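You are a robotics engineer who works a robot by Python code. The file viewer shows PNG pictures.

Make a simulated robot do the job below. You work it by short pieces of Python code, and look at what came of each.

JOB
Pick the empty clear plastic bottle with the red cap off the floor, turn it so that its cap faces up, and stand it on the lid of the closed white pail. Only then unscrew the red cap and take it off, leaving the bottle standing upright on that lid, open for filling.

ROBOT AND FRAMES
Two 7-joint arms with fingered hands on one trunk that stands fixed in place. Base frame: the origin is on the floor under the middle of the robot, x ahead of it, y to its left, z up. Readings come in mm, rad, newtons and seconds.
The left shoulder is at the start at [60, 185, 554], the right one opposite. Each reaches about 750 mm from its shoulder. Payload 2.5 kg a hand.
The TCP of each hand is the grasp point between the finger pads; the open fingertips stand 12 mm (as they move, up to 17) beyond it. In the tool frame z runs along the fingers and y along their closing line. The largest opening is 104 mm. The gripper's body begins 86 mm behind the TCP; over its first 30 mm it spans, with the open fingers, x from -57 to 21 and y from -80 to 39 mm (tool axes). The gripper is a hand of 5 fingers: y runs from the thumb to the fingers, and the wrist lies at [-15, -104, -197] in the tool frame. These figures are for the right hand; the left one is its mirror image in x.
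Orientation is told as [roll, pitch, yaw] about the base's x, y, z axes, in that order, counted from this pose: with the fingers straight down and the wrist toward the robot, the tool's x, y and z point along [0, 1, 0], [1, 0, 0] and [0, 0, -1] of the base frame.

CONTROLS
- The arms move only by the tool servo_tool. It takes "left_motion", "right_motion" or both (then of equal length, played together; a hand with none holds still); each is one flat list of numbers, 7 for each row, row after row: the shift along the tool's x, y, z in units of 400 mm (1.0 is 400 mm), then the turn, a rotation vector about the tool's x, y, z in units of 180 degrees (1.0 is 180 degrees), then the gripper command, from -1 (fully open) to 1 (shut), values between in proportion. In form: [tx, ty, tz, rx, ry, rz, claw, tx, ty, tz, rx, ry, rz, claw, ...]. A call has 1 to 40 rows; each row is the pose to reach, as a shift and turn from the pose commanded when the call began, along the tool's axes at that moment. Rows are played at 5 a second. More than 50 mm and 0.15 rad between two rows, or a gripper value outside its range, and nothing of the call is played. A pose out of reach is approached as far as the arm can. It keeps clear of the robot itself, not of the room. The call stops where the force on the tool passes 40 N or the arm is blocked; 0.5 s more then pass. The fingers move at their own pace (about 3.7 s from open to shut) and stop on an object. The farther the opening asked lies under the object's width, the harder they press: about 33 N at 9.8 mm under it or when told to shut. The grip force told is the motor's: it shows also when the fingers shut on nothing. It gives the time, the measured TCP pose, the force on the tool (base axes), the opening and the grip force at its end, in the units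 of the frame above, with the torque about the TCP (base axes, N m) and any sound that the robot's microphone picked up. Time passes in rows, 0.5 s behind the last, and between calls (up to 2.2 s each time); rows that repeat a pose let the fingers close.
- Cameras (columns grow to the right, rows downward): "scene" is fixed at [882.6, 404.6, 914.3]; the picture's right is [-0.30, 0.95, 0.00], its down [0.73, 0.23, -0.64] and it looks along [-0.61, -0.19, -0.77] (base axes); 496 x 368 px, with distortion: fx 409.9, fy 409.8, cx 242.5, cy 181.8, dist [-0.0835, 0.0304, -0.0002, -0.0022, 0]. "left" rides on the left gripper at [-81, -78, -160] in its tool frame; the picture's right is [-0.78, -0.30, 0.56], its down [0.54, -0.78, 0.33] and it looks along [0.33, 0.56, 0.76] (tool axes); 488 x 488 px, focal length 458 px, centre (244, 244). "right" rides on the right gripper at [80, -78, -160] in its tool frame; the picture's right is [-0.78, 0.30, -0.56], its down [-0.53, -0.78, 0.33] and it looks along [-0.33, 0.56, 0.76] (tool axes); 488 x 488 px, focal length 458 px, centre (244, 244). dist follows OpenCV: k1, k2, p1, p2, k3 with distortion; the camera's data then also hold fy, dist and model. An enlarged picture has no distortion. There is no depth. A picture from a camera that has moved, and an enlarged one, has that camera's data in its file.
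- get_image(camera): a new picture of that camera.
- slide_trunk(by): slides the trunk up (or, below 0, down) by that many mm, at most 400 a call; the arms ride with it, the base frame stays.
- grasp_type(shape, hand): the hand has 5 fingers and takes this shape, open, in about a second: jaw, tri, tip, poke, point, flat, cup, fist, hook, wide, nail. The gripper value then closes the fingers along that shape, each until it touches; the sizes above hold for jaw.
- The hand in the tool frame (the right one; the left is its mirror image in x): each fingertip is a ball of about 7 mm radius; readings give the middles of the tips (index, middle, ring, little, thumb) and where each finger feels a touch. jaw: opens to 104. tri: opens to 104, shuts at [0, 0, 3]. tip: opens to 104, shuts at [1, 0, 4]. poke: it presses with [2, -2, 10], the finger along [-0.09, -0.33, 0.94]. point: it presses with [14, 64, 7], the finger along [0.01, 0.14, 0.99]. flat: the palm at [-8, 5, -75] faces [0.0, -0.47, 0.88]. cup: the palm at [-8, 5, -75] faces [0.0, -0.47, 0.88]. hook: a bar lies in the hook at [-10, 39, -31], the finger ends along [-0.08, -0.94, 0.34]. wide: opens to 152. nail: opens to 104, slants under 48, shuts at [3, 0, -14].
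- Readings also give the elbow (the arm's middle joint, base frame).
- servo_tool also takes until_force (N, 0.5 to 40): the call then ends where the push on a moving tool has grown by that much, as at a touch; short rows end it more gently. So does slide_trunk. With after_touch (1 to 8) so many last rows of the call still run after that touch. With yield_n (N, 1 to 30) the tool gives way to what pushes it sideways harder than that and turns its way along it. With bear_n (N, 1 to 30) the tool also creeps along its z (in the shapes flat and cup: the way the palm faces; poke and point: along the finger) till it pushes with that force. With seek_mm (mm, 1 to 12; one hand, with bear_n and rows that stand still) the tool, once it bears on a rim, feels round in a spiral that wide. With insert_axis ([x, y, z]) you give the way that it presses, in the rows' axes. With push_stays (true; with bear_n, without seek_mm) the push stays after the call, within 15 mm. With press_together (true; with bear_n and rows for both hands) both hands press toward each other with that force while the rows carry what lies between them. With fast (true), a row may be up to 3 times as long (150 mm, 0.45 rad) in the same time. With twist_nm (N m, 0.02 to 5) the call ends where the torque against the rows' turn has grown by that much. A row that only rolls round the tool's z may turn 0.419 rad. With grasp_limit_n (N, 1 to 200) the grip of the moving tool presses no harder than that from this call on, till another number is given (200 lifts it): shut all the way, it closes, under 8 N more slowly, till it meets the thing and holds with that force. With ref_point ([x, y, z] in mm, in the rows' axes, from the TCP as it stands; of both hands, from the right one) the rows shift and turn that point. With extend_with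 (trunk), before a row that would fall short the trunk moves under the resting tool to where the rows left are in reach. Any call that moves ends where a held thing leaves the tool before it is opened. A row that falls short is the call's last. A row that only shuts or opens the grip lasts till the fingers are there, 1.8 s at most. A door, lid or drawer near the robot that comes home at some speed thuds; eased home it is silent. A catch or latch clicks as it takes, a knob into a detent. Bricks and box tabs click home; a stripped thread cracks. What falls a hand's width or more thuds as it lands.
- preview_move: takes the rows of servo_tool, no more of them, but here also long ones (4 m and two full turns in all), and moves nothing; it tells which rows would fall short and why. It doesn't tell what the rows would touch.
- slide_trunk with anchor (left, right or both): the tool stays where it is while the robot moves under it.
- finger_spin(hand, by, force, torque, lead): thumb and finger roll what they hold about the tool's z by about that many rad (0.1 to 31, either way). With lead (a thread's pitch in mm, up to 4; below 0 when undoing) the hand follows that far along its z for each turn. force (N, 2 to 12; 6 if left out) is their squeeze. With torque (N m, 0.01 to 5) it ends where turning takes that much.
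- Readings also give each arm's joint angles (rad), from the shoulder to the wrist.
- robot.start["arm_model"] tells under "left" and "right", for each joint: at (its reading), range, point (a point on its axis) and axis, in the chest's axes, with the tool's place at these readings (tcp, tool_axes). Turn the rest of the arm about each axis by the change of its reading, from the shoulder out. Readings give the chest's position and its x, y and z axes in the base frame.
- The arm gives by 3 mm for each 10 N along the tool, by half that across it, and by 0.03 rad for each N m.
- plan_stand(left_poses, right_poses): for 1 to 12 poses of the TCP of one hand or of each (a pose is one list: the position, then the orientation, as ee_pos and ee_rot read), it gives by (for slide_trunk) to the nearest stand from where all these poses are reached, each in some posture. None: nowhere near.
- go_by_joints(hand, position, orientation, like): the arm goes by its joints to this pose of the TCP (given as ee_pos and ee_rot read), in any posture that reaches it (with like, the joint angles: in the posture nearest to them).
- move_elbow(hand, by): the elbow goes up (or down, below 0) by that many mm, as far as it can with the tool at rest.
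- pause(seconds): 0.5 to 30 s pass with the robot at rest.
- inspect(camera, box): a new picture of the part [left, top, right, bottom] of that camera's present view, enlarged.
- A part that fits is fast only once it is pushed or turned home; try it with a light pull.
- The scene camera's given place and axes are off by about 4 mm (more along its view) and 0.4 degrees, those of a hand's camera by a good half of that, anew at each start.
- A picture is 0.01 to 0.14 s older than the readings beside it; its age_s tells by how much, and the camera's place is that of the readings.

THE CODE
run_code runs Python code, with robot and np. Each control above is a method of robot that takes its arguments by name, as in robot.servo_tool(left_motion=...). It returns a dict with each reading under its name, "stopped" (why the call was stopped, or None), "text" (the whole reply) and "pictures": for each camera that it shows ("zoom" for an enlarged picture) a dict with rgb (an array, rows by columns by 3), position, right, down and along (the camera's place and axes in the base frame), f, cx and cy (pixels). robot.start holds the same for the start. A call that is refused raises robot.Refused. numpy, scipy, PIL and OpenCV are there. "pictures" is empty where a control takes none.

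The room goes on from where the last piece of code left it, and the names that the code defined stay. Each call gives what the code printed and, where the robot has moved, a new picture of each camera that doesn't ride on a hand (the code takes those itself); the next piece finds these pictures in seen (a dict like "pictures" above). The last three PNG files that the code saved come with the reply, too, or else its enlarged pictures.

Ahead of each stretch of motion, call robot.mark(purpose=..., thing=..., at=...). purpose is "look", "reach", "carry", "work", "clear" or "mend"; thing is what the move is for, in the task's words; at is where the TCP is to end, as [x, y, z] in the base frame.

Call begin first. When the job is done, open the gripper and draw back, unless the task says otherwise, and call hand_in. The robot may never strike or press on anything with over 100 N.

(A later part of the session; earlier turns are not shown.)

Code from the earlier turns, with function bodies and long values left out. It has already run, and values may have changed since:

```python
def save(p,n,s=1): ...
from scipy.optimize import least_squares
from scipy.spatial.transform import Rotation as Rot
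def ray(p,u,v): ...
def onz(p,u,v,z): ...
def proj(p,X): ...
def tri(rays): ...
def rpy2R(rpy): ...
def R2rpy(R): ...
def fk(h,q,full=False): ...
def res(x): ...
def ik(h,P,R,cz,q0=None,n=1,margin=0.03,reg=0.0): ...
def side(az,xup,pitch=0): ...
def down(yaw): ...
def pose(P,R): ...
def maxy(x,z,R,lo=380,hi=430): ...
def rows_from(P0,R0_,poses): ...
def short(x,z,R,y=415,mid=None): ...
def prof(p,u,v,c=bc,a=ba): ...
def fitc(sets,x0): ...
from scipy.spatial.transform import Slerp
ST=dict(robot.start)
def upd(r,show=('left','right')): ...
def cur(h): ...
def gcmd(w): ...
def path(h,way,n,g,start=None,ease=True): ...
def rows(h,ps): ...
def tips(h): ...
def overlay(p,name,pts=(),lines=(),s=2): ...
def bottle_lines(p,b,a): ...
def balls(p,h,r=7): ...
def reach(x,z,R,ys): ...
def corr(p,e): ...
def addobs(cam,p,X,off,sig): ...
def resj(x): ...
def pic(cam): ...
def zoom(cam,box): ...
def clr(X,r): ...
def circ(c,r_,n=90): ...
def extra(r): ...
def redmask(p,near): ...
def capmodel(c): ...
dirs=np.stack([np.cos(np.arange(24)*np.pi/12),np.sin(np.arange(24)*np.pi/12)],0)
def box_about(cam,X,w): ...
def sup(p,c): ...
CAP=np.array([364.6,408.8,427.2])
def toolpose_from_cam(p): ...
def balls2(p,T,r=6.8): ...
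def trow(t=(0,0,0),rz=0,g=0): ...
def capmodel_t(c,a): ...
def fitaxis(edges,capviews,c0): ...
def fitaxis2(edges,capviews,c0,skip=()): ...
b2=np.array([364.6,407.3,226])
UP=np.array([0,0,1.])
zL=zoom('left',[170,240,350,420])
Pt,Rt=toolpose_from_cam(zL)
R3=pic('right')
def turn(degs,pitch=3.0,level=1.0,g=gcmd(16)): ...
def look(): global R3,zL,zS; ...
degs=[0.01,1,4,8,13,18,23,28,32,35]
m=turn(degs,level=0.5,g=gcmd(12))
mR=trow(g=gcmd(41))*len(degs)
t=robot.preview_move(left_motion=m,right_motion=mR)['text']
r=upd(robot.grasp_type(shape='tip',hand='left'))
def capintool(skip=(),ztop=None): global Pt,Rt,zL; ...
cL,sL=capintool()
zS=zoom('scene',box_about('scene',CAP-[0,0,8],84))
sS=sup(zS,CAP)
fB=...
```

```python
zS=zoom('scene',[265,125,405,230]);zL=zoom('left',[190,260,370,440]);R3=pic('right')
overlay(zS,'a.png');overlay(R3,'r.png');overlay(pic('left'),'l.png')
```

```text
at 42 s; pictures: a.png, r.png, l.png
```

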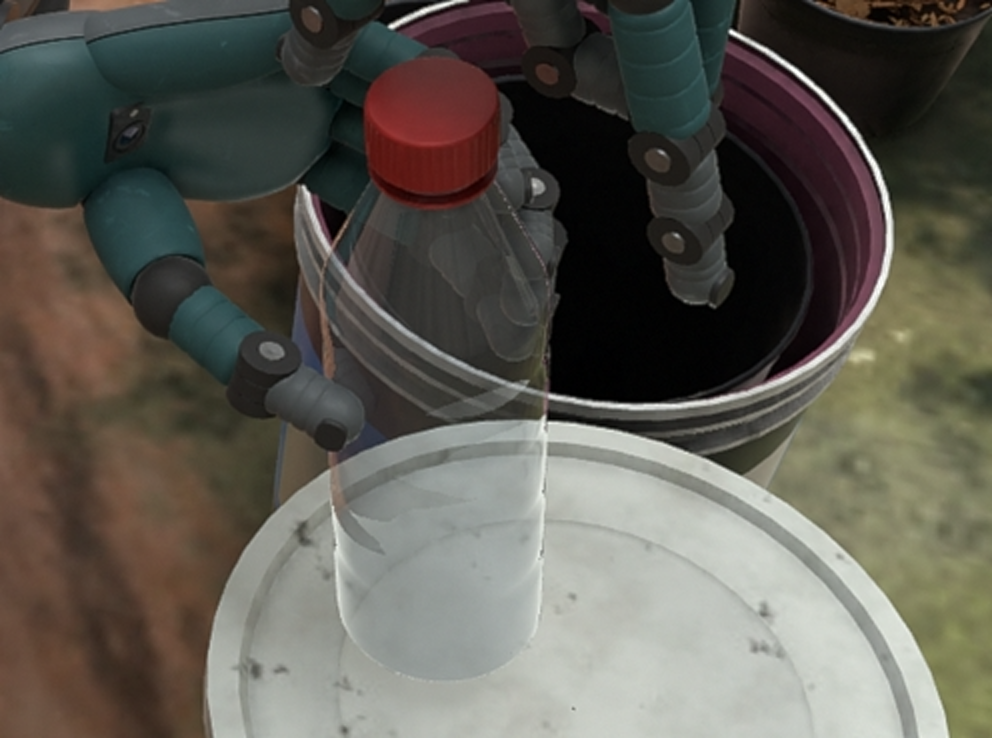

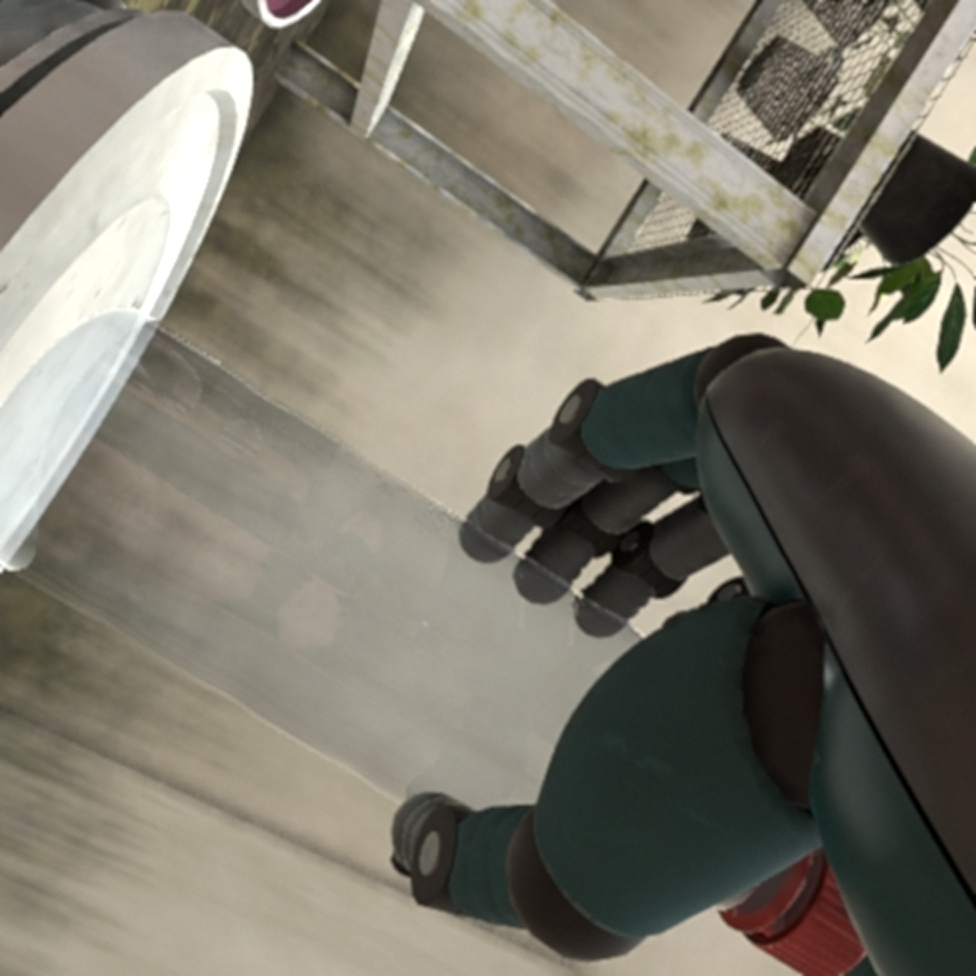

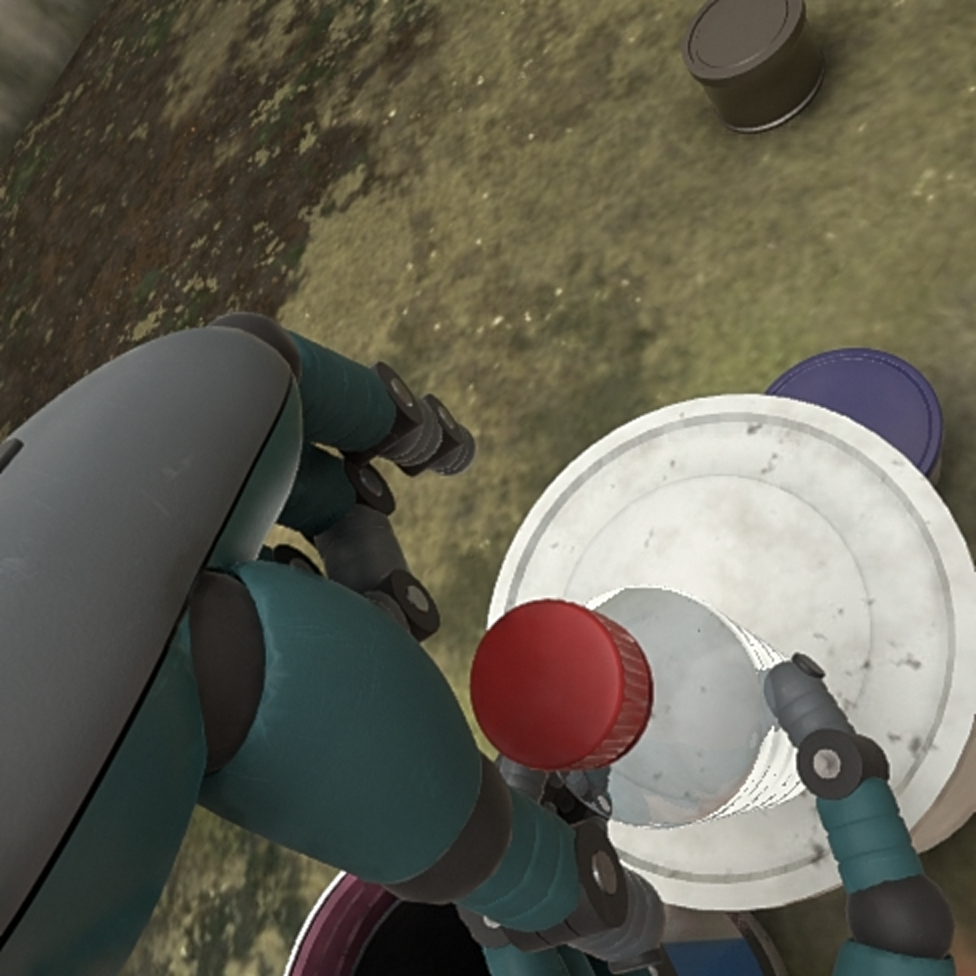

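```python
Pt,Rt=toolpose_from_cam(zL);c0=np.array([364,394,432.])
zS2=zoom('scene',box_about('scene',c0-[0,0,8],84))
c,a,rad,e=fitaxis2([(R3,[(180,337),(300,419),(440,506),(40,590),(180,673),(340,765)]),(zS,[(323,310),(329,480),(337,600),(549,320),(547,460),(542,600)])],[(zL,sup(zL,c0)),(zS2,sup(zS2,c0))],c0)
print(c,a,rad,e,np.degrees(np.arccos(a[2])),'bottom',c-202*a)
P,R=cur('right');piv=c+a*((P-c)@a);print('axis in right tool',R.T@a,'point',R.T@(piv-P),piv)
print(Pt,'cap in left tool',Rt.T@(c-Pt),Rt.T@a)
overlay(zS,'a.png',[],bottle_lines(zS,c-202*a,a));overlay(zL,'l.png',[],[capmodel_t(c,a)])
```

```text
[364.622 391.779 432.652] [ 0.001 -0.166  0.986] 28.677411320807238 1.3432789189288996 9.542869243286745 bottom [364.462 425.267 233.447]
axis in right tool [-0.969 -0.108 -0.223] point [-1.501  1.426  5.838] [364.545 407.769 337.534]
[363.698 406.633 423.91 ] cap in left tool [ -7.101 -12.997  -8.865] [-0.069 -0.142 -0.988]
at 42 s; pictures: a.png, l.png
```

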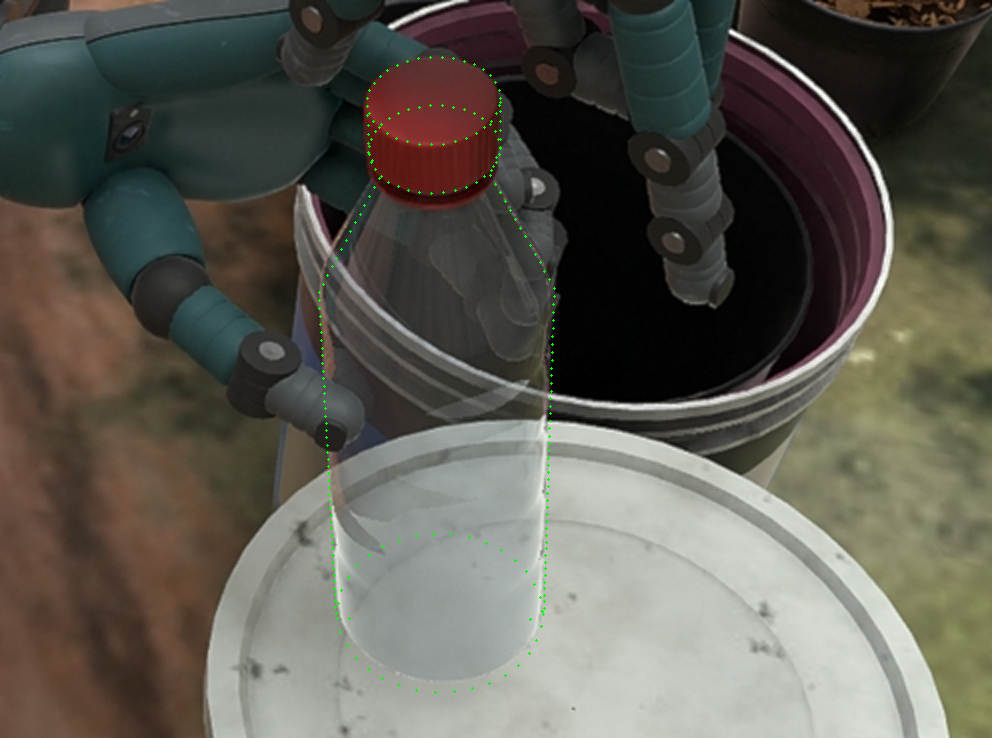

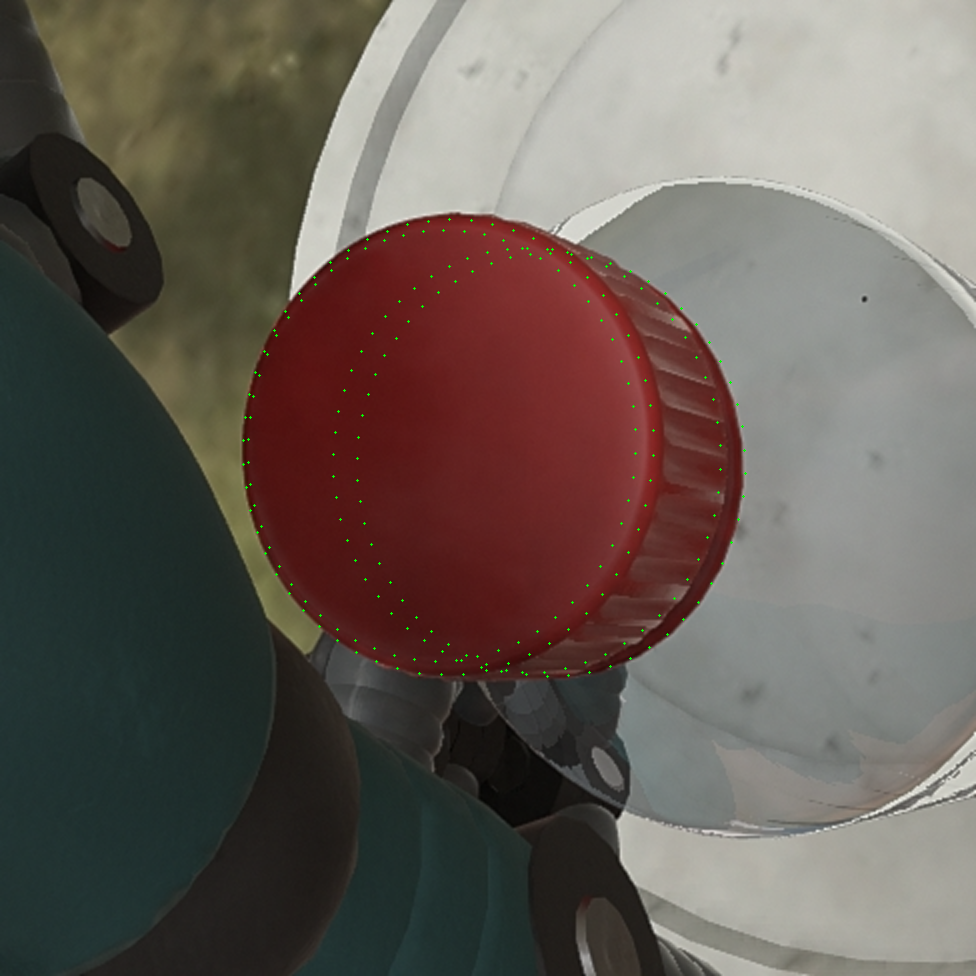

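```python
robot.mark(purpose='mend',thing='empty clear plastic bottle',at=[364.5,408,424])
YAW=45
Rg=Rot.align_vectors([a],[UP])[0].as_matrix()@down(YAW);Pg=c-4.2*a
n=6;ps=path('left',[(Pg,Rg)],n,list(np.linspace(gcmd(84),gcmd(42),n)),start=(Pt,Rt))
mL=rows_from(Pt,Rt,ps);t=robot.preview_move(left_motion=mL)['text'];print(t)
if t.startswith('every'):
    r=upd(robot.servo_tool(left_motion=mL,grasp_limit_n=6));extra(r)
    zL=zoom('left',[170,240,350,420]);Pt,Rt=toolpose_from_cam(zL);sL=sup(zL,c)
    fL=least_squares(lambda c:(proj(zL,capmodel_t(c,a))@dirs).max(0)-sL,c);print(Pt,fL.x,np.abs(fL.fun).max(),'cap top in tool',Rt.T@(fL.x-Pt))
    tp=Pt+np.array(ST['left_fingertips'])@Rt.T
    overlay(zL,'l.png',tp,[capmodel_t(fL.x,a)]+balls2(zL,tp[[0,4]]));zS2=zoom('scene',[290,115,374,178]);overlay(zS2,'a.png',tp,[capmodel_t(c,a)])
```

```text
every row is in reach
left fingertips at the last pose, as now bent (base frame): [[407.0, 435.0, 431.0], [357.0, 392.0, 471.0], [343.0, 397.0, 488.0], [335.0, 404.0, 493.0], [328.0, 356.0, 418.0]]
t 43.9 stopped None
left ee_pos=[365.7, 393.2, 427.4] ee_rot=[0.117, -0.112, 0.78] wrist_force=[0.7, 0.7, -0.3] wrist_torque=[0.02, 0.01, -0.01] grip_width=45.3 grasp_force=4.4 joint angles=[-0.45, 1.784, 1.052, 2.084, 1.232, -1.925, 1.194] elbow=[102.8, 445.5, 506.9]
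right ee_pos=[362.2, 402.3, 336.7] ee_rot=[-1.475, 0.007, 2.475] wrist_force=[0.1, 0.1, -0.1] wrist_torque=[0.01, 0.02, -0.03] grip_width=46.8 grasp_force=19.2 joint angles=[1.374, -0.367, -1.648, 1.18, 0.044, -0.007, -0.162] elbow=[300.3, -69.0, 394.9]
left_fingertips: [[0.6, 29.6, 3.6], [8.8, -4.6, -46.9], [25.0, -6.6, -54.6], [37.4, -8.7, -62.4], [-0.4, -31.3, 3.0]]
right_fingertips: [[6.0, 33.9, 4.0], [-11.3, 31.9, 4.6], [-27.3, 29.5, 0.3], [-43.1, 29.1, -12.3], [-0.1, -32.2, 2.6]]
right_touch: [[6.0, 30.1, 3.7], [-9.6, 27.3, 3.6], [-26.4, 23.9, 0.1], -, [-1.3, -28.1, 3.8]]
left joints allow a turn about the tool's z of: [2.793, -1.571]
[364.706 392.74  428.582] [369.416 390.812 432.182] 5.4010745603331145 cap top in tool [-4.263  2.383 -3.876]
at 44 s; pictures: scene, l.png, a.png
```

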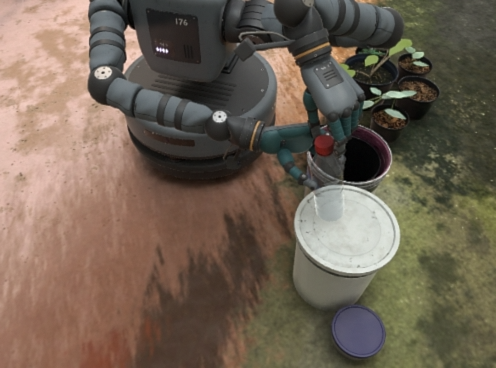

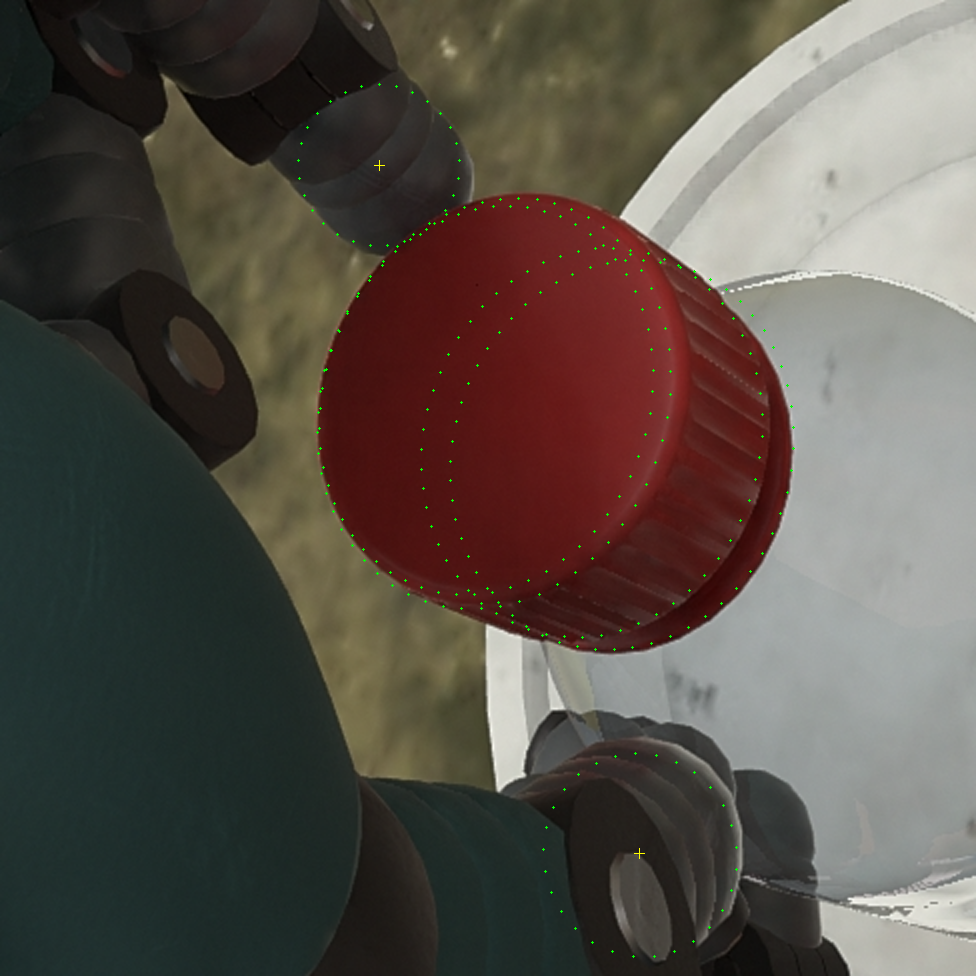

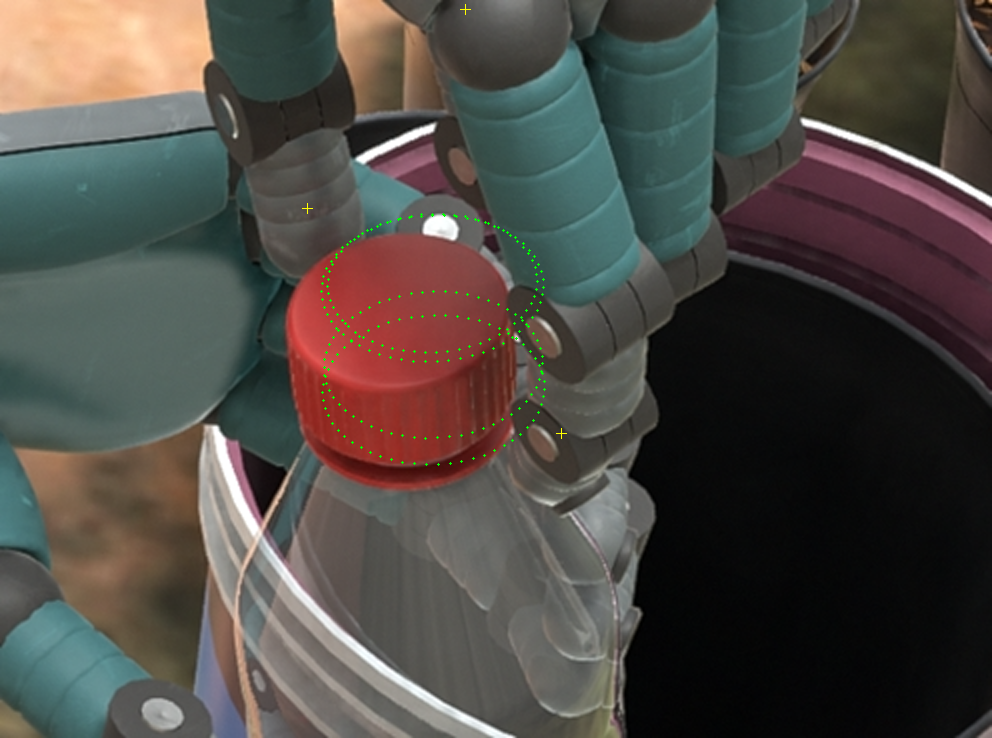

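```python
zL=zoom('left',[170,240,350,420]);Pt,Rt=toolpose_from_cam(zL);sL=sup(zL,c)
zS2=zoom('scene',[290,115,374,178]);sS=sup(zS2,c)
def ax(c): v=c-piv;return v/np.linalg.norm(v)
fL=least_squares(lambda c:(proj(zL,capmodel_t(c,ax(c)))@dirs).max(0)-sL,c);print(Pt,fL.x,np.abs(fL.fun).max(),'cap top in tool',Rt.T@(fL.x-Pt))
fB=least_squares(lambda c:np.r_[(proj(zL,capmodel_t(c,ax(c)))@dirs).max(0)-sL,(proj(zS2,capmodel_t(c,ax(c)))@dirs).max(0)-sS],c,loss='soft_l1');print(fB.x,np.abs(fB.fun).max(),Rt.T@(fB.x-Pt),ax(fB.x))
zS=zoom('scene',[265,125,405,230]);overlay(zS,'a.png',[],bottle_lines(zS,fB.x-202*ax(fB.x),ax(fB.x)));overlay(zL,'l.png',[],[capmodel_t(fB.x,ax(fB.x))])
R3=pic('right');overlay(R3,'r.png',[],bottle_lines(R3,fB.x-202*ax(fB.x),ax(fB.x)))
```

```text
[364.706 392.74  428.582] [370.039 390.542 432.265] 3.575534059785582 cap top in tool [-4.883  2.642 -4.003]
[370.198 389.053 433.294] 9.709605287789024 [-5.911  1.83  -5.262] [ 0.058 -0.191  0.98 ]
at 44 s; pictures: a.png, l.png, r.png
```

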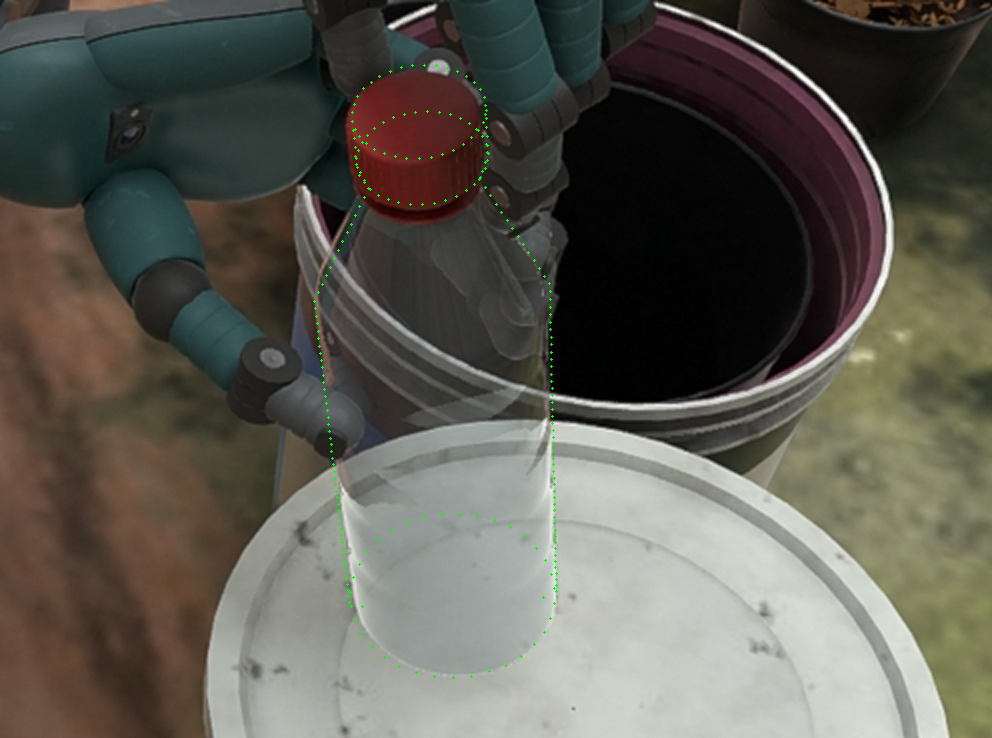

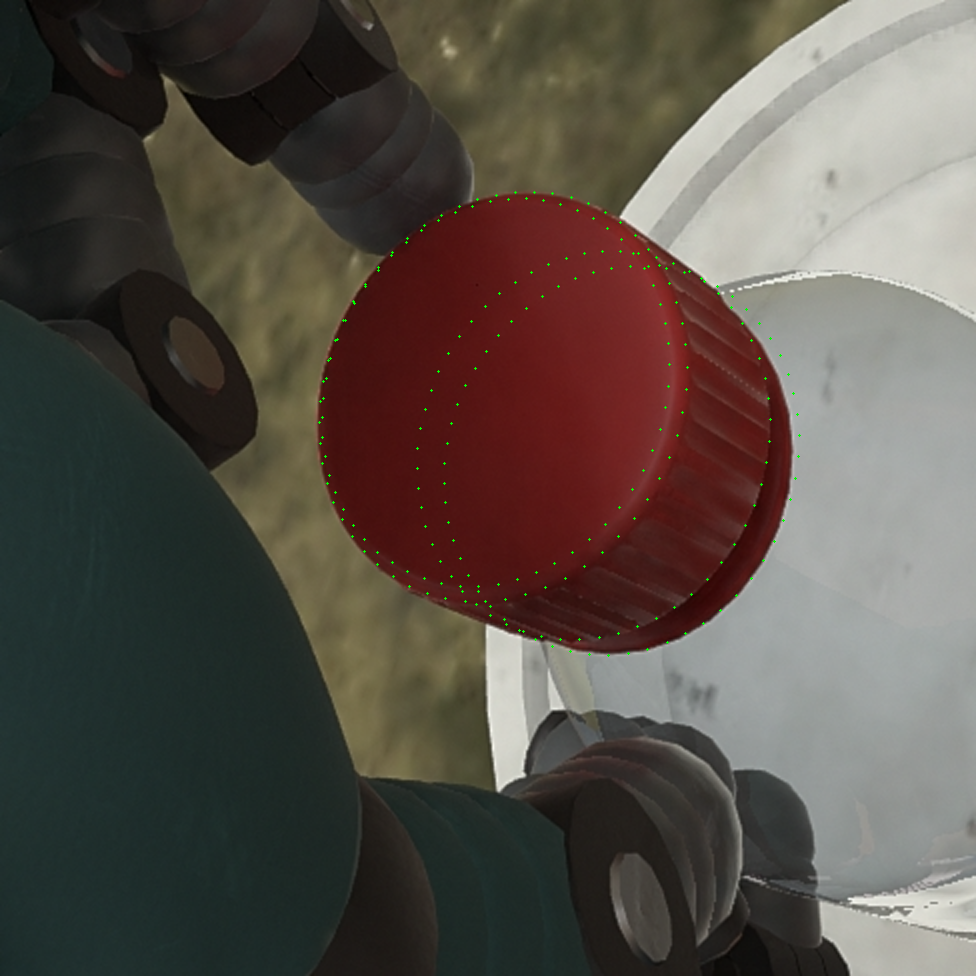

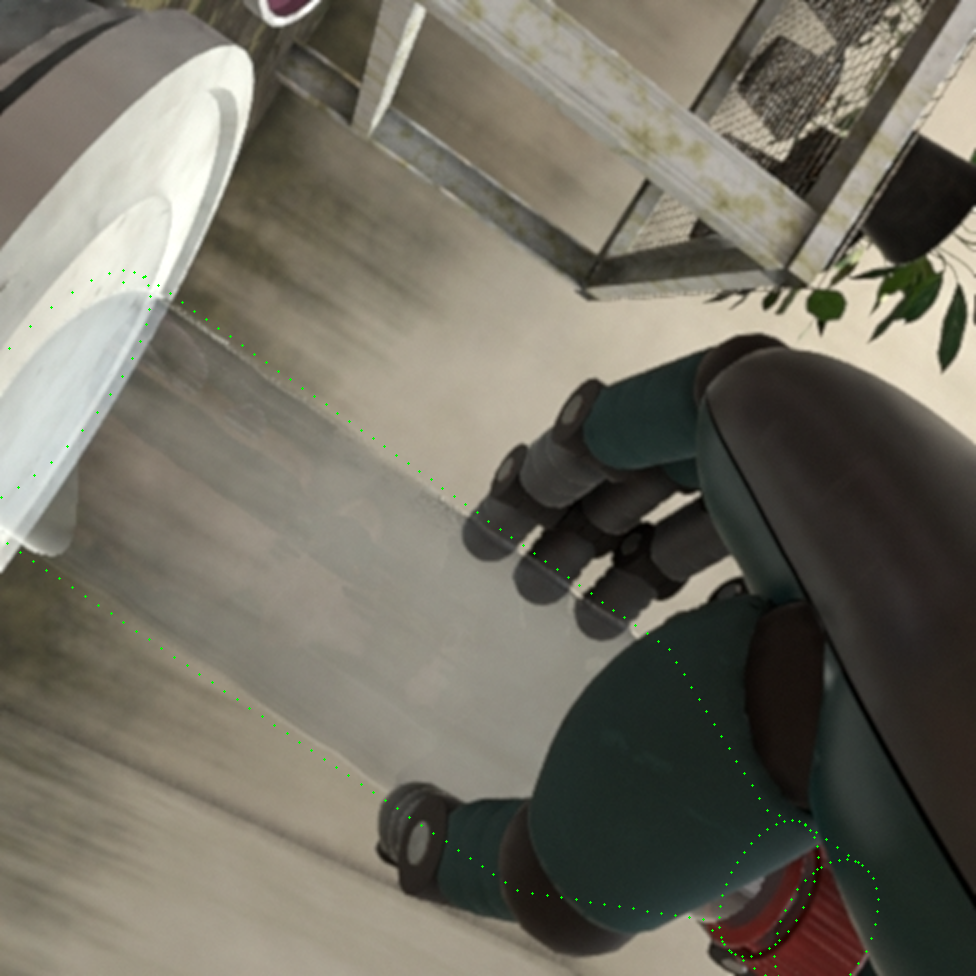

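```python
c=(fL.x+fB.x)/2;a=ax(fB.x)
Rg=Rot.align_vectors([a],[UP])[0].as_matrix()@down(YAW);Pg=c-4.2*a
ps=[(Pt+(Pg-Pt)*0.6,Rg,gcmd(42)),(Pg,Rg,gcmd(39)),(Pg,Rg,gcmd(20))]
r=upd(robot.servo_tool(left_motion=rows_from(Pt,Rt,ps),grasp_limit_n=6));extra(r)
zL=zoom('left',[170,240,350,420]);overlay(zL,'l.png');zS=zoom('scene',[265,125,405,230]);overlay(zS,'a.png',[],bottle_lines(zS,fB.x-202*a,a))
```

```text
t 45.7 stopped None
left ee_pos=[370.7, 392.3, 427.4] ee_rot=[0.178, -0.093, 0.775] wrist_force=[-0.3, -0.4, -0.8] wrist_torque=[0.02, 0.0, 0.0] grip_width=28.4 grasp_force=4.2 joint angles=[-0.475, 1.848, 1.033, 2.04, 1.246, -1.927, 1.183] elbow=[111.8, 438.3, 522.7]
right ee_pos=[362.2, 402.3, 336.8] ee_rot=[-1.475, 0.007, 2.475] wrist_force=[-0.8, 0.2, 0.5] wrist_torque=[-0.02, 0.0, -0.02] grip_width=46.8 grasp_force=19.3 joint angles=[1.374, -0.367, -1.648, 1.18, 0.044, -0.007, -0.162] elbow=[300.3, -69.0, 394.9]
left_fingertips: [[0.0, 20.2, 4.7], [8.9, -3.7, -50.1], [25.2, -7.0, -57.4], [35.5, -8.2, -63.7], [-0.1, -23.2, 2.4]]
left_touch: [[-2.3, 14.8, 3.7], -, -, -, [-0.6, -17.0, 2.7]]
right_fingertips: [[6.0, 33.9, 4.0], [-11.3, 31.9, 4.6], [-27.3, 29.5, 0.3], [-43.1, 29.1, -12.3], [-0.1, -32.2, 2.6]]
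right_touch: [[5.7, 30.1, 3.8], [-10.3, 27.0, 4.2], [-26.3, 23.8, 0.6], -, [-0.7, -28.1, 3.5]]
left joints allow a turn about the tool's z of: [2.443, -1.396]
at 46 s; pictures: scene, l.png, a.png
```

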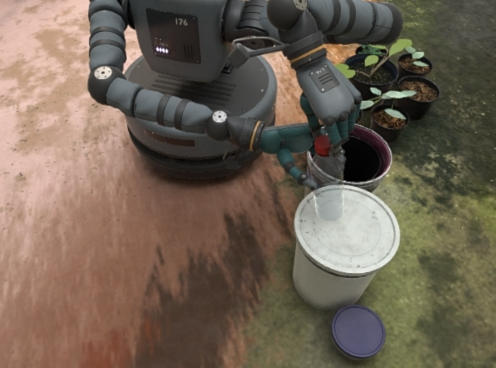

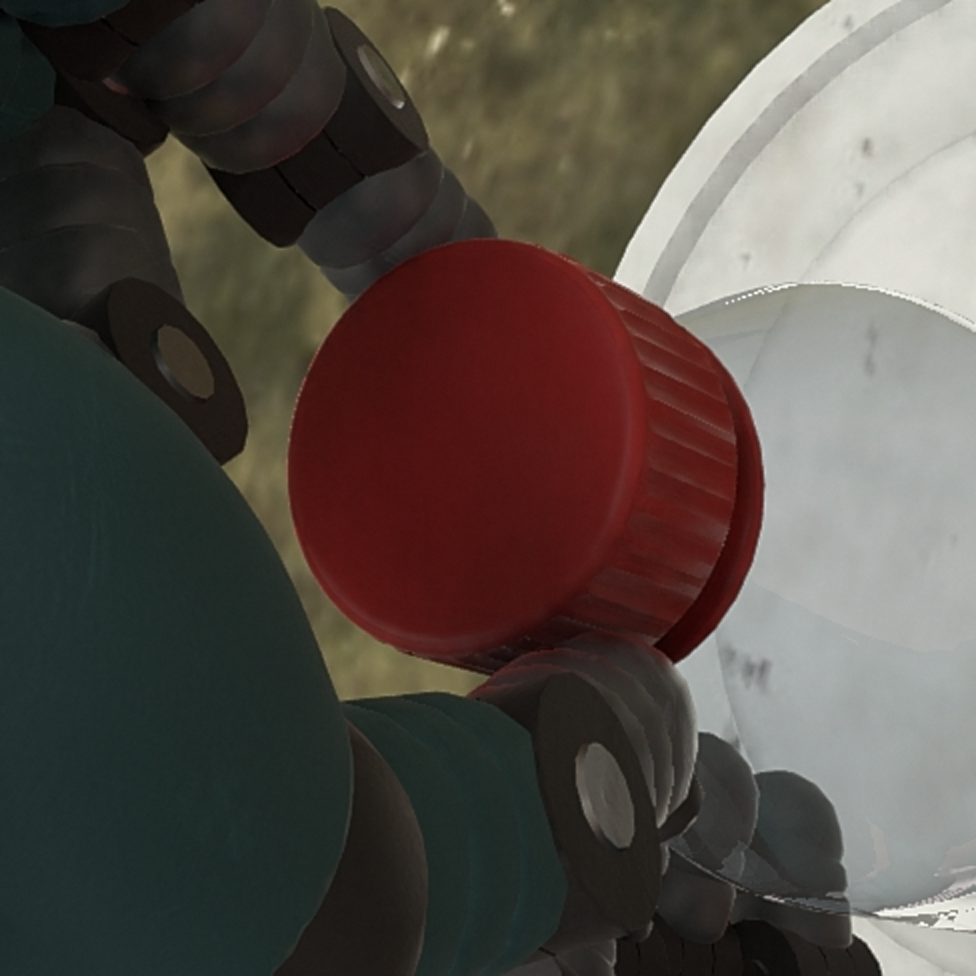

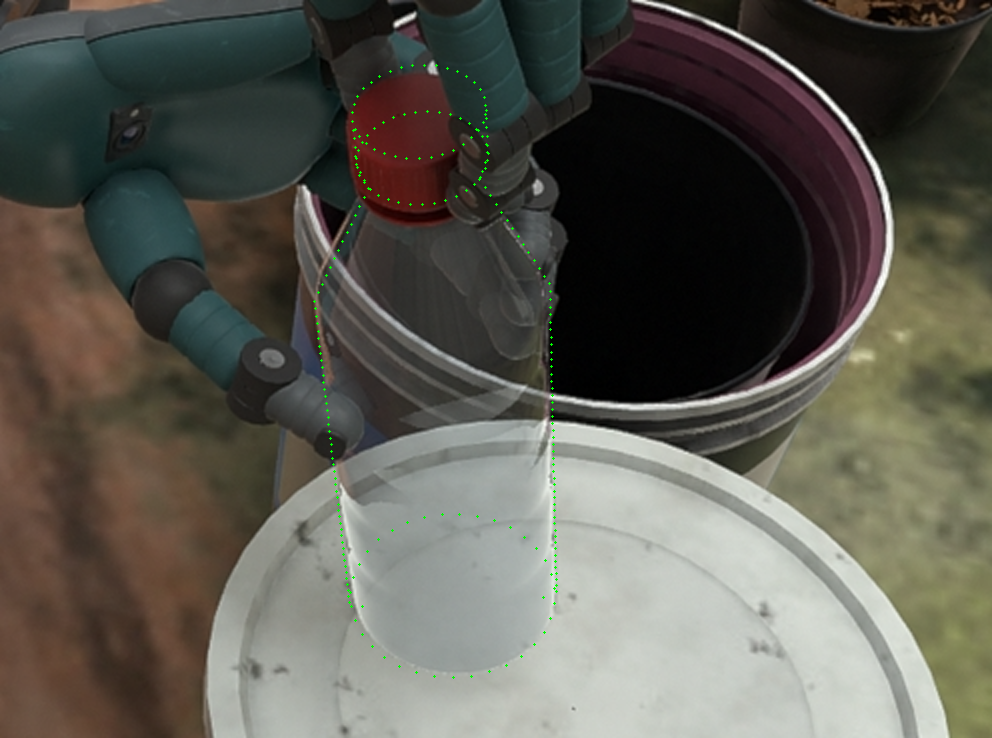

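```python
Pl,Rl=cur('left');Rfix=Rot.align_vectors([UP],[a])[0].as_matrix()
Rv=Rfix@Rl;P2=Pl+np.array([-5.1,16.7,-2.5])+3.8*(UP-a)
ps=[(Pl,Rl,gcmd(20))]*4+path('left',[(P2,Rv)],6,gcmd(20))
r=upd(robot.servo_tool(left_motion=rows('left',ps),right_motion=trow(g=gcmd(66))*len(ps)));extra(r)
b2=np.array([364.5,408,228.5]);look();overlay(R3,'r.png',[],bottle_lines(R3,b2,UP))
```

```text
t 48.8 stopped None
left ee_pos=[364.5, 410.0, 426.1] ee_rot=[0.006, 0.005, 0.781] wrist_force=[0.2, 0.0, -0.4] wrist_torque=[-0.03, 0.03, 0.01] grip_width=27.9 grasp_force=6.4 joint angles=[-0.417, 1.703, 1.061, 1.958, 1.3, -1.88, 1.087] elbow=[92.9, 451.5, 490.4]
right ee_pos=[362.2, 402.3, 336.8] ee_rot=[-1.475, 0.007, 2.477] wrist_force=[0.0, 1.1, 0.7] wrist_torque=[0.0, -0.01, 0.01] grip_width=68.8 grasp_force=0.0 joint angles=[1.374, -0.367, -1.648, 1.18, 0.044, -0.007, -0.162] elbow=[300.3, -69.0, 394.9]
left_fingertips: [[0.0, 18.9, 4.1], [9.2, -2.3, -57.3], [24.6, -3.8, -64.9], [36.8, -4.3, -69.6], [0.2, -22.2, 2.3]]
left_touch: [[-0.6, 13.8, 4.3], -, -, -, [-1.0, -17.3, 3.3]]
right_fingertips: [[6.0, 39.9, 4.1], [-11.3, 39.0, 3.9], [-26.2, 39.6, -0.4], [-42.0, 42.2, -11.6], [-0.2, -41.2, 2.7]]
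left joints allow a turn about the tool's z of: [2.269, -1.745]
right joints allow a turn about the tool's z of: [0.0, 0.0]
at 49 s; pictures: scene, a.png, l.png, r.png
```

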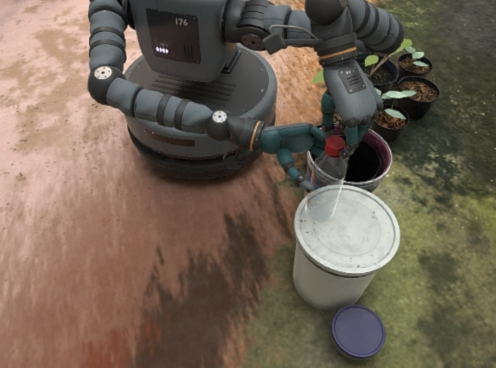

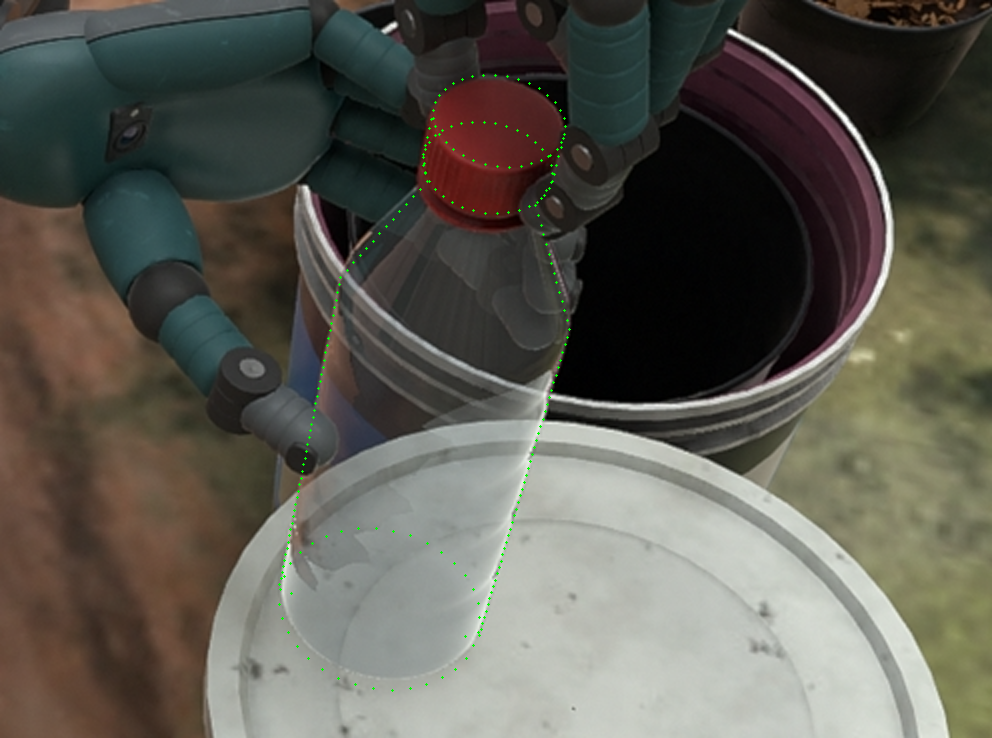

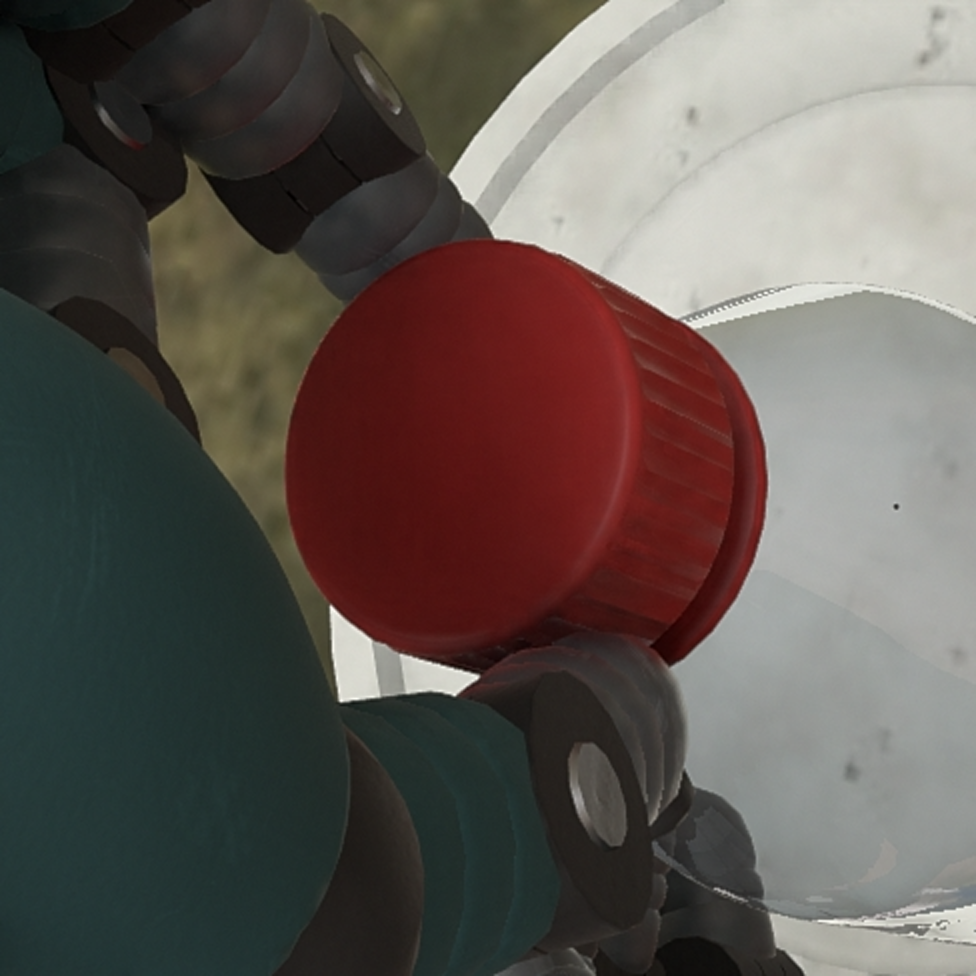

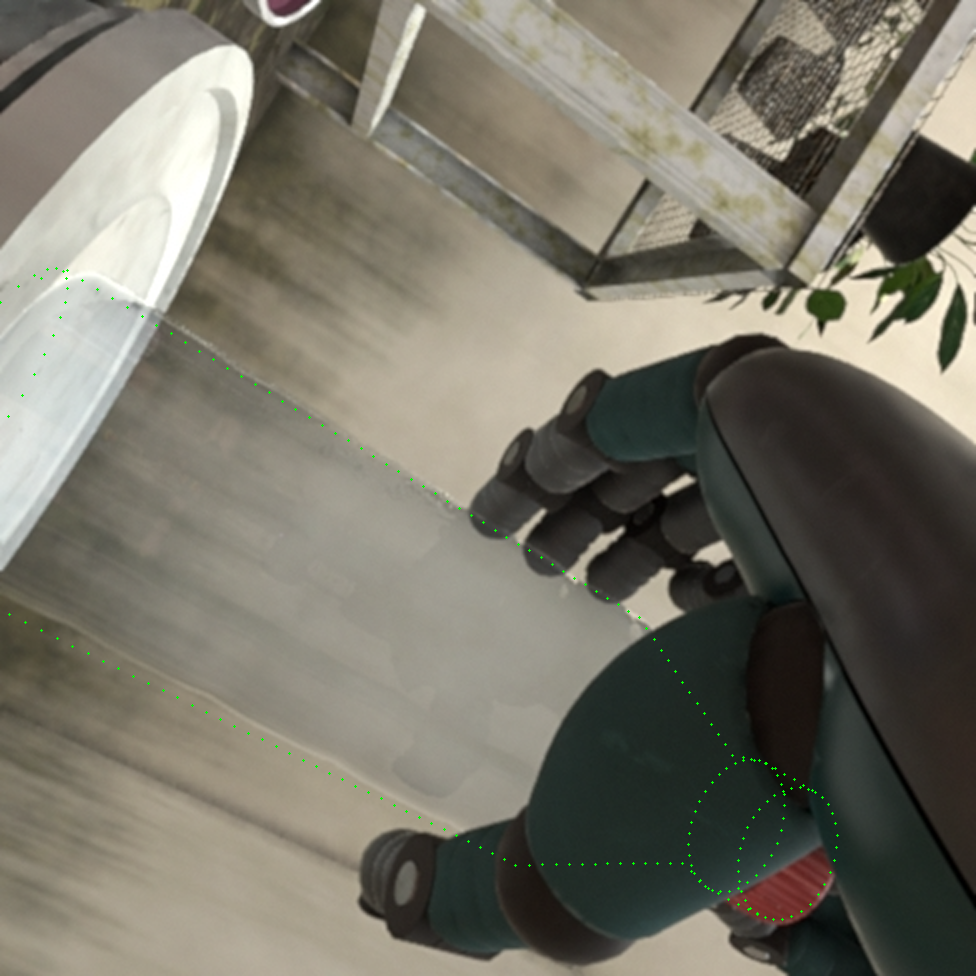

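```python
Pl,Rl=cur('left');Rv=Rot.from_euler('y',-0.5,degrees=True).as_matrix()@Rl
ps=[(Pl+[0,0,-d],Rv,gcmd(20)) for d in (1,2,3,4,5,6,7,8)]
r=upd(robot.servo_tool(left_motion=rows('left',ps),until_force=2.0),['left'])
if r['stopped']:
    P,R=cur('right');Pg=P+R@[0,1.0,0]
    psR=[(Pg,R,gcmd(w)) for w in (62,57,50,43,43)]+[(Pg+[0,0,-0.8],R,gcmd(43))]*3
    r=upd(robot.servo_tool(right_motion=rows('right',psR),grasp_limit_n=14));extra(r)
b2=np.array([364.5,408,226]);look();overlay(R3,'r.png',[],bottle_lines(R3,b2,UP))
```

```text
t 50.3 stopped stopped in row 5 (left hand): the force on the tool changed by as much as was asked; the commanded pose now lies on the row's line, as far along as the tool got
left ee_pos=[364.2, 408.1, 422.4] ee_rot=[0.002, -0.001, 0.783] wrist_force=[-0.4, -0.1, 1.0] wrist_torque=[0.01, 0.03, 0.0] grip_width=28.0 grasp_force=5.9 joint angles=[-0.415, 1.693, 1.058, 1.974, 1.293, -1.876, 1.096] elbow=[89.2, 451.2, 488.5]
t 52.7 stopped None
left ee_pos=[363.8, 408.2, 422.2] ee_rot=[0.002, -0.001, 0.783] wrist_force=[0.6, -0.5, 1.8] wrist_torque=[-0.04, 0.01, 0.04] grip_width=28.0 grasp_force=6.1 joint angles=[-0.415, 1.689, 1.058, 1.977, 1.292, -1.876, 1.096] elbow=[89.6, 451.1, 483.8]
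right ee_pos=[361.1, 403.4, 337.8] ee_rot=[-1.475, 0.009, 2.477] wrist_force=[-0.5, 0.9, 1.7] wrist_torque=[-0.05, -0.05, 0.0] grip_width=49.6 grasp_force=14.3 joint angles=[1.374, -0.367, -1.648, 1.18, 0.044, -0.009, -0.162] elbow=[298.6, -67.4, 398.4]
left_mean force: [-0.2, -0.07, 1.6]
left_fingertips: [[0.0, 18.9, 4.1], [9.2, -2.3, -57.3], [24.6, -3.8, -64.9], [36.8, -4.3, -69.6], [0.2, -22.2, 2.3]]
left_touch: [[-0.9, 14.3, 4.3], -, -, -, [-1.0, -16.4, 3.0]]
right_mean force: [-0.62, 0.65, 0.17]
right_fingertips: [[6.2, 33.4, 4.1], [-11.2, 33.3, 4.1], [-26.7, 33.1, -0.6], [-42.0, 29.4, -11.8], [0.1, -32.7, 2.8]]
right_touch: [[6.3, 28.1, 4.1], [-11.0, 27.9, 3.6], [-26.0, 28.0, 0.3], -, [0.5, -27.5, 3.2]]
right joints allow a turn about the tool's z of: [0.0, 0.0]
at 53 s; pictures: scene, a.png, l.png, r.png
```

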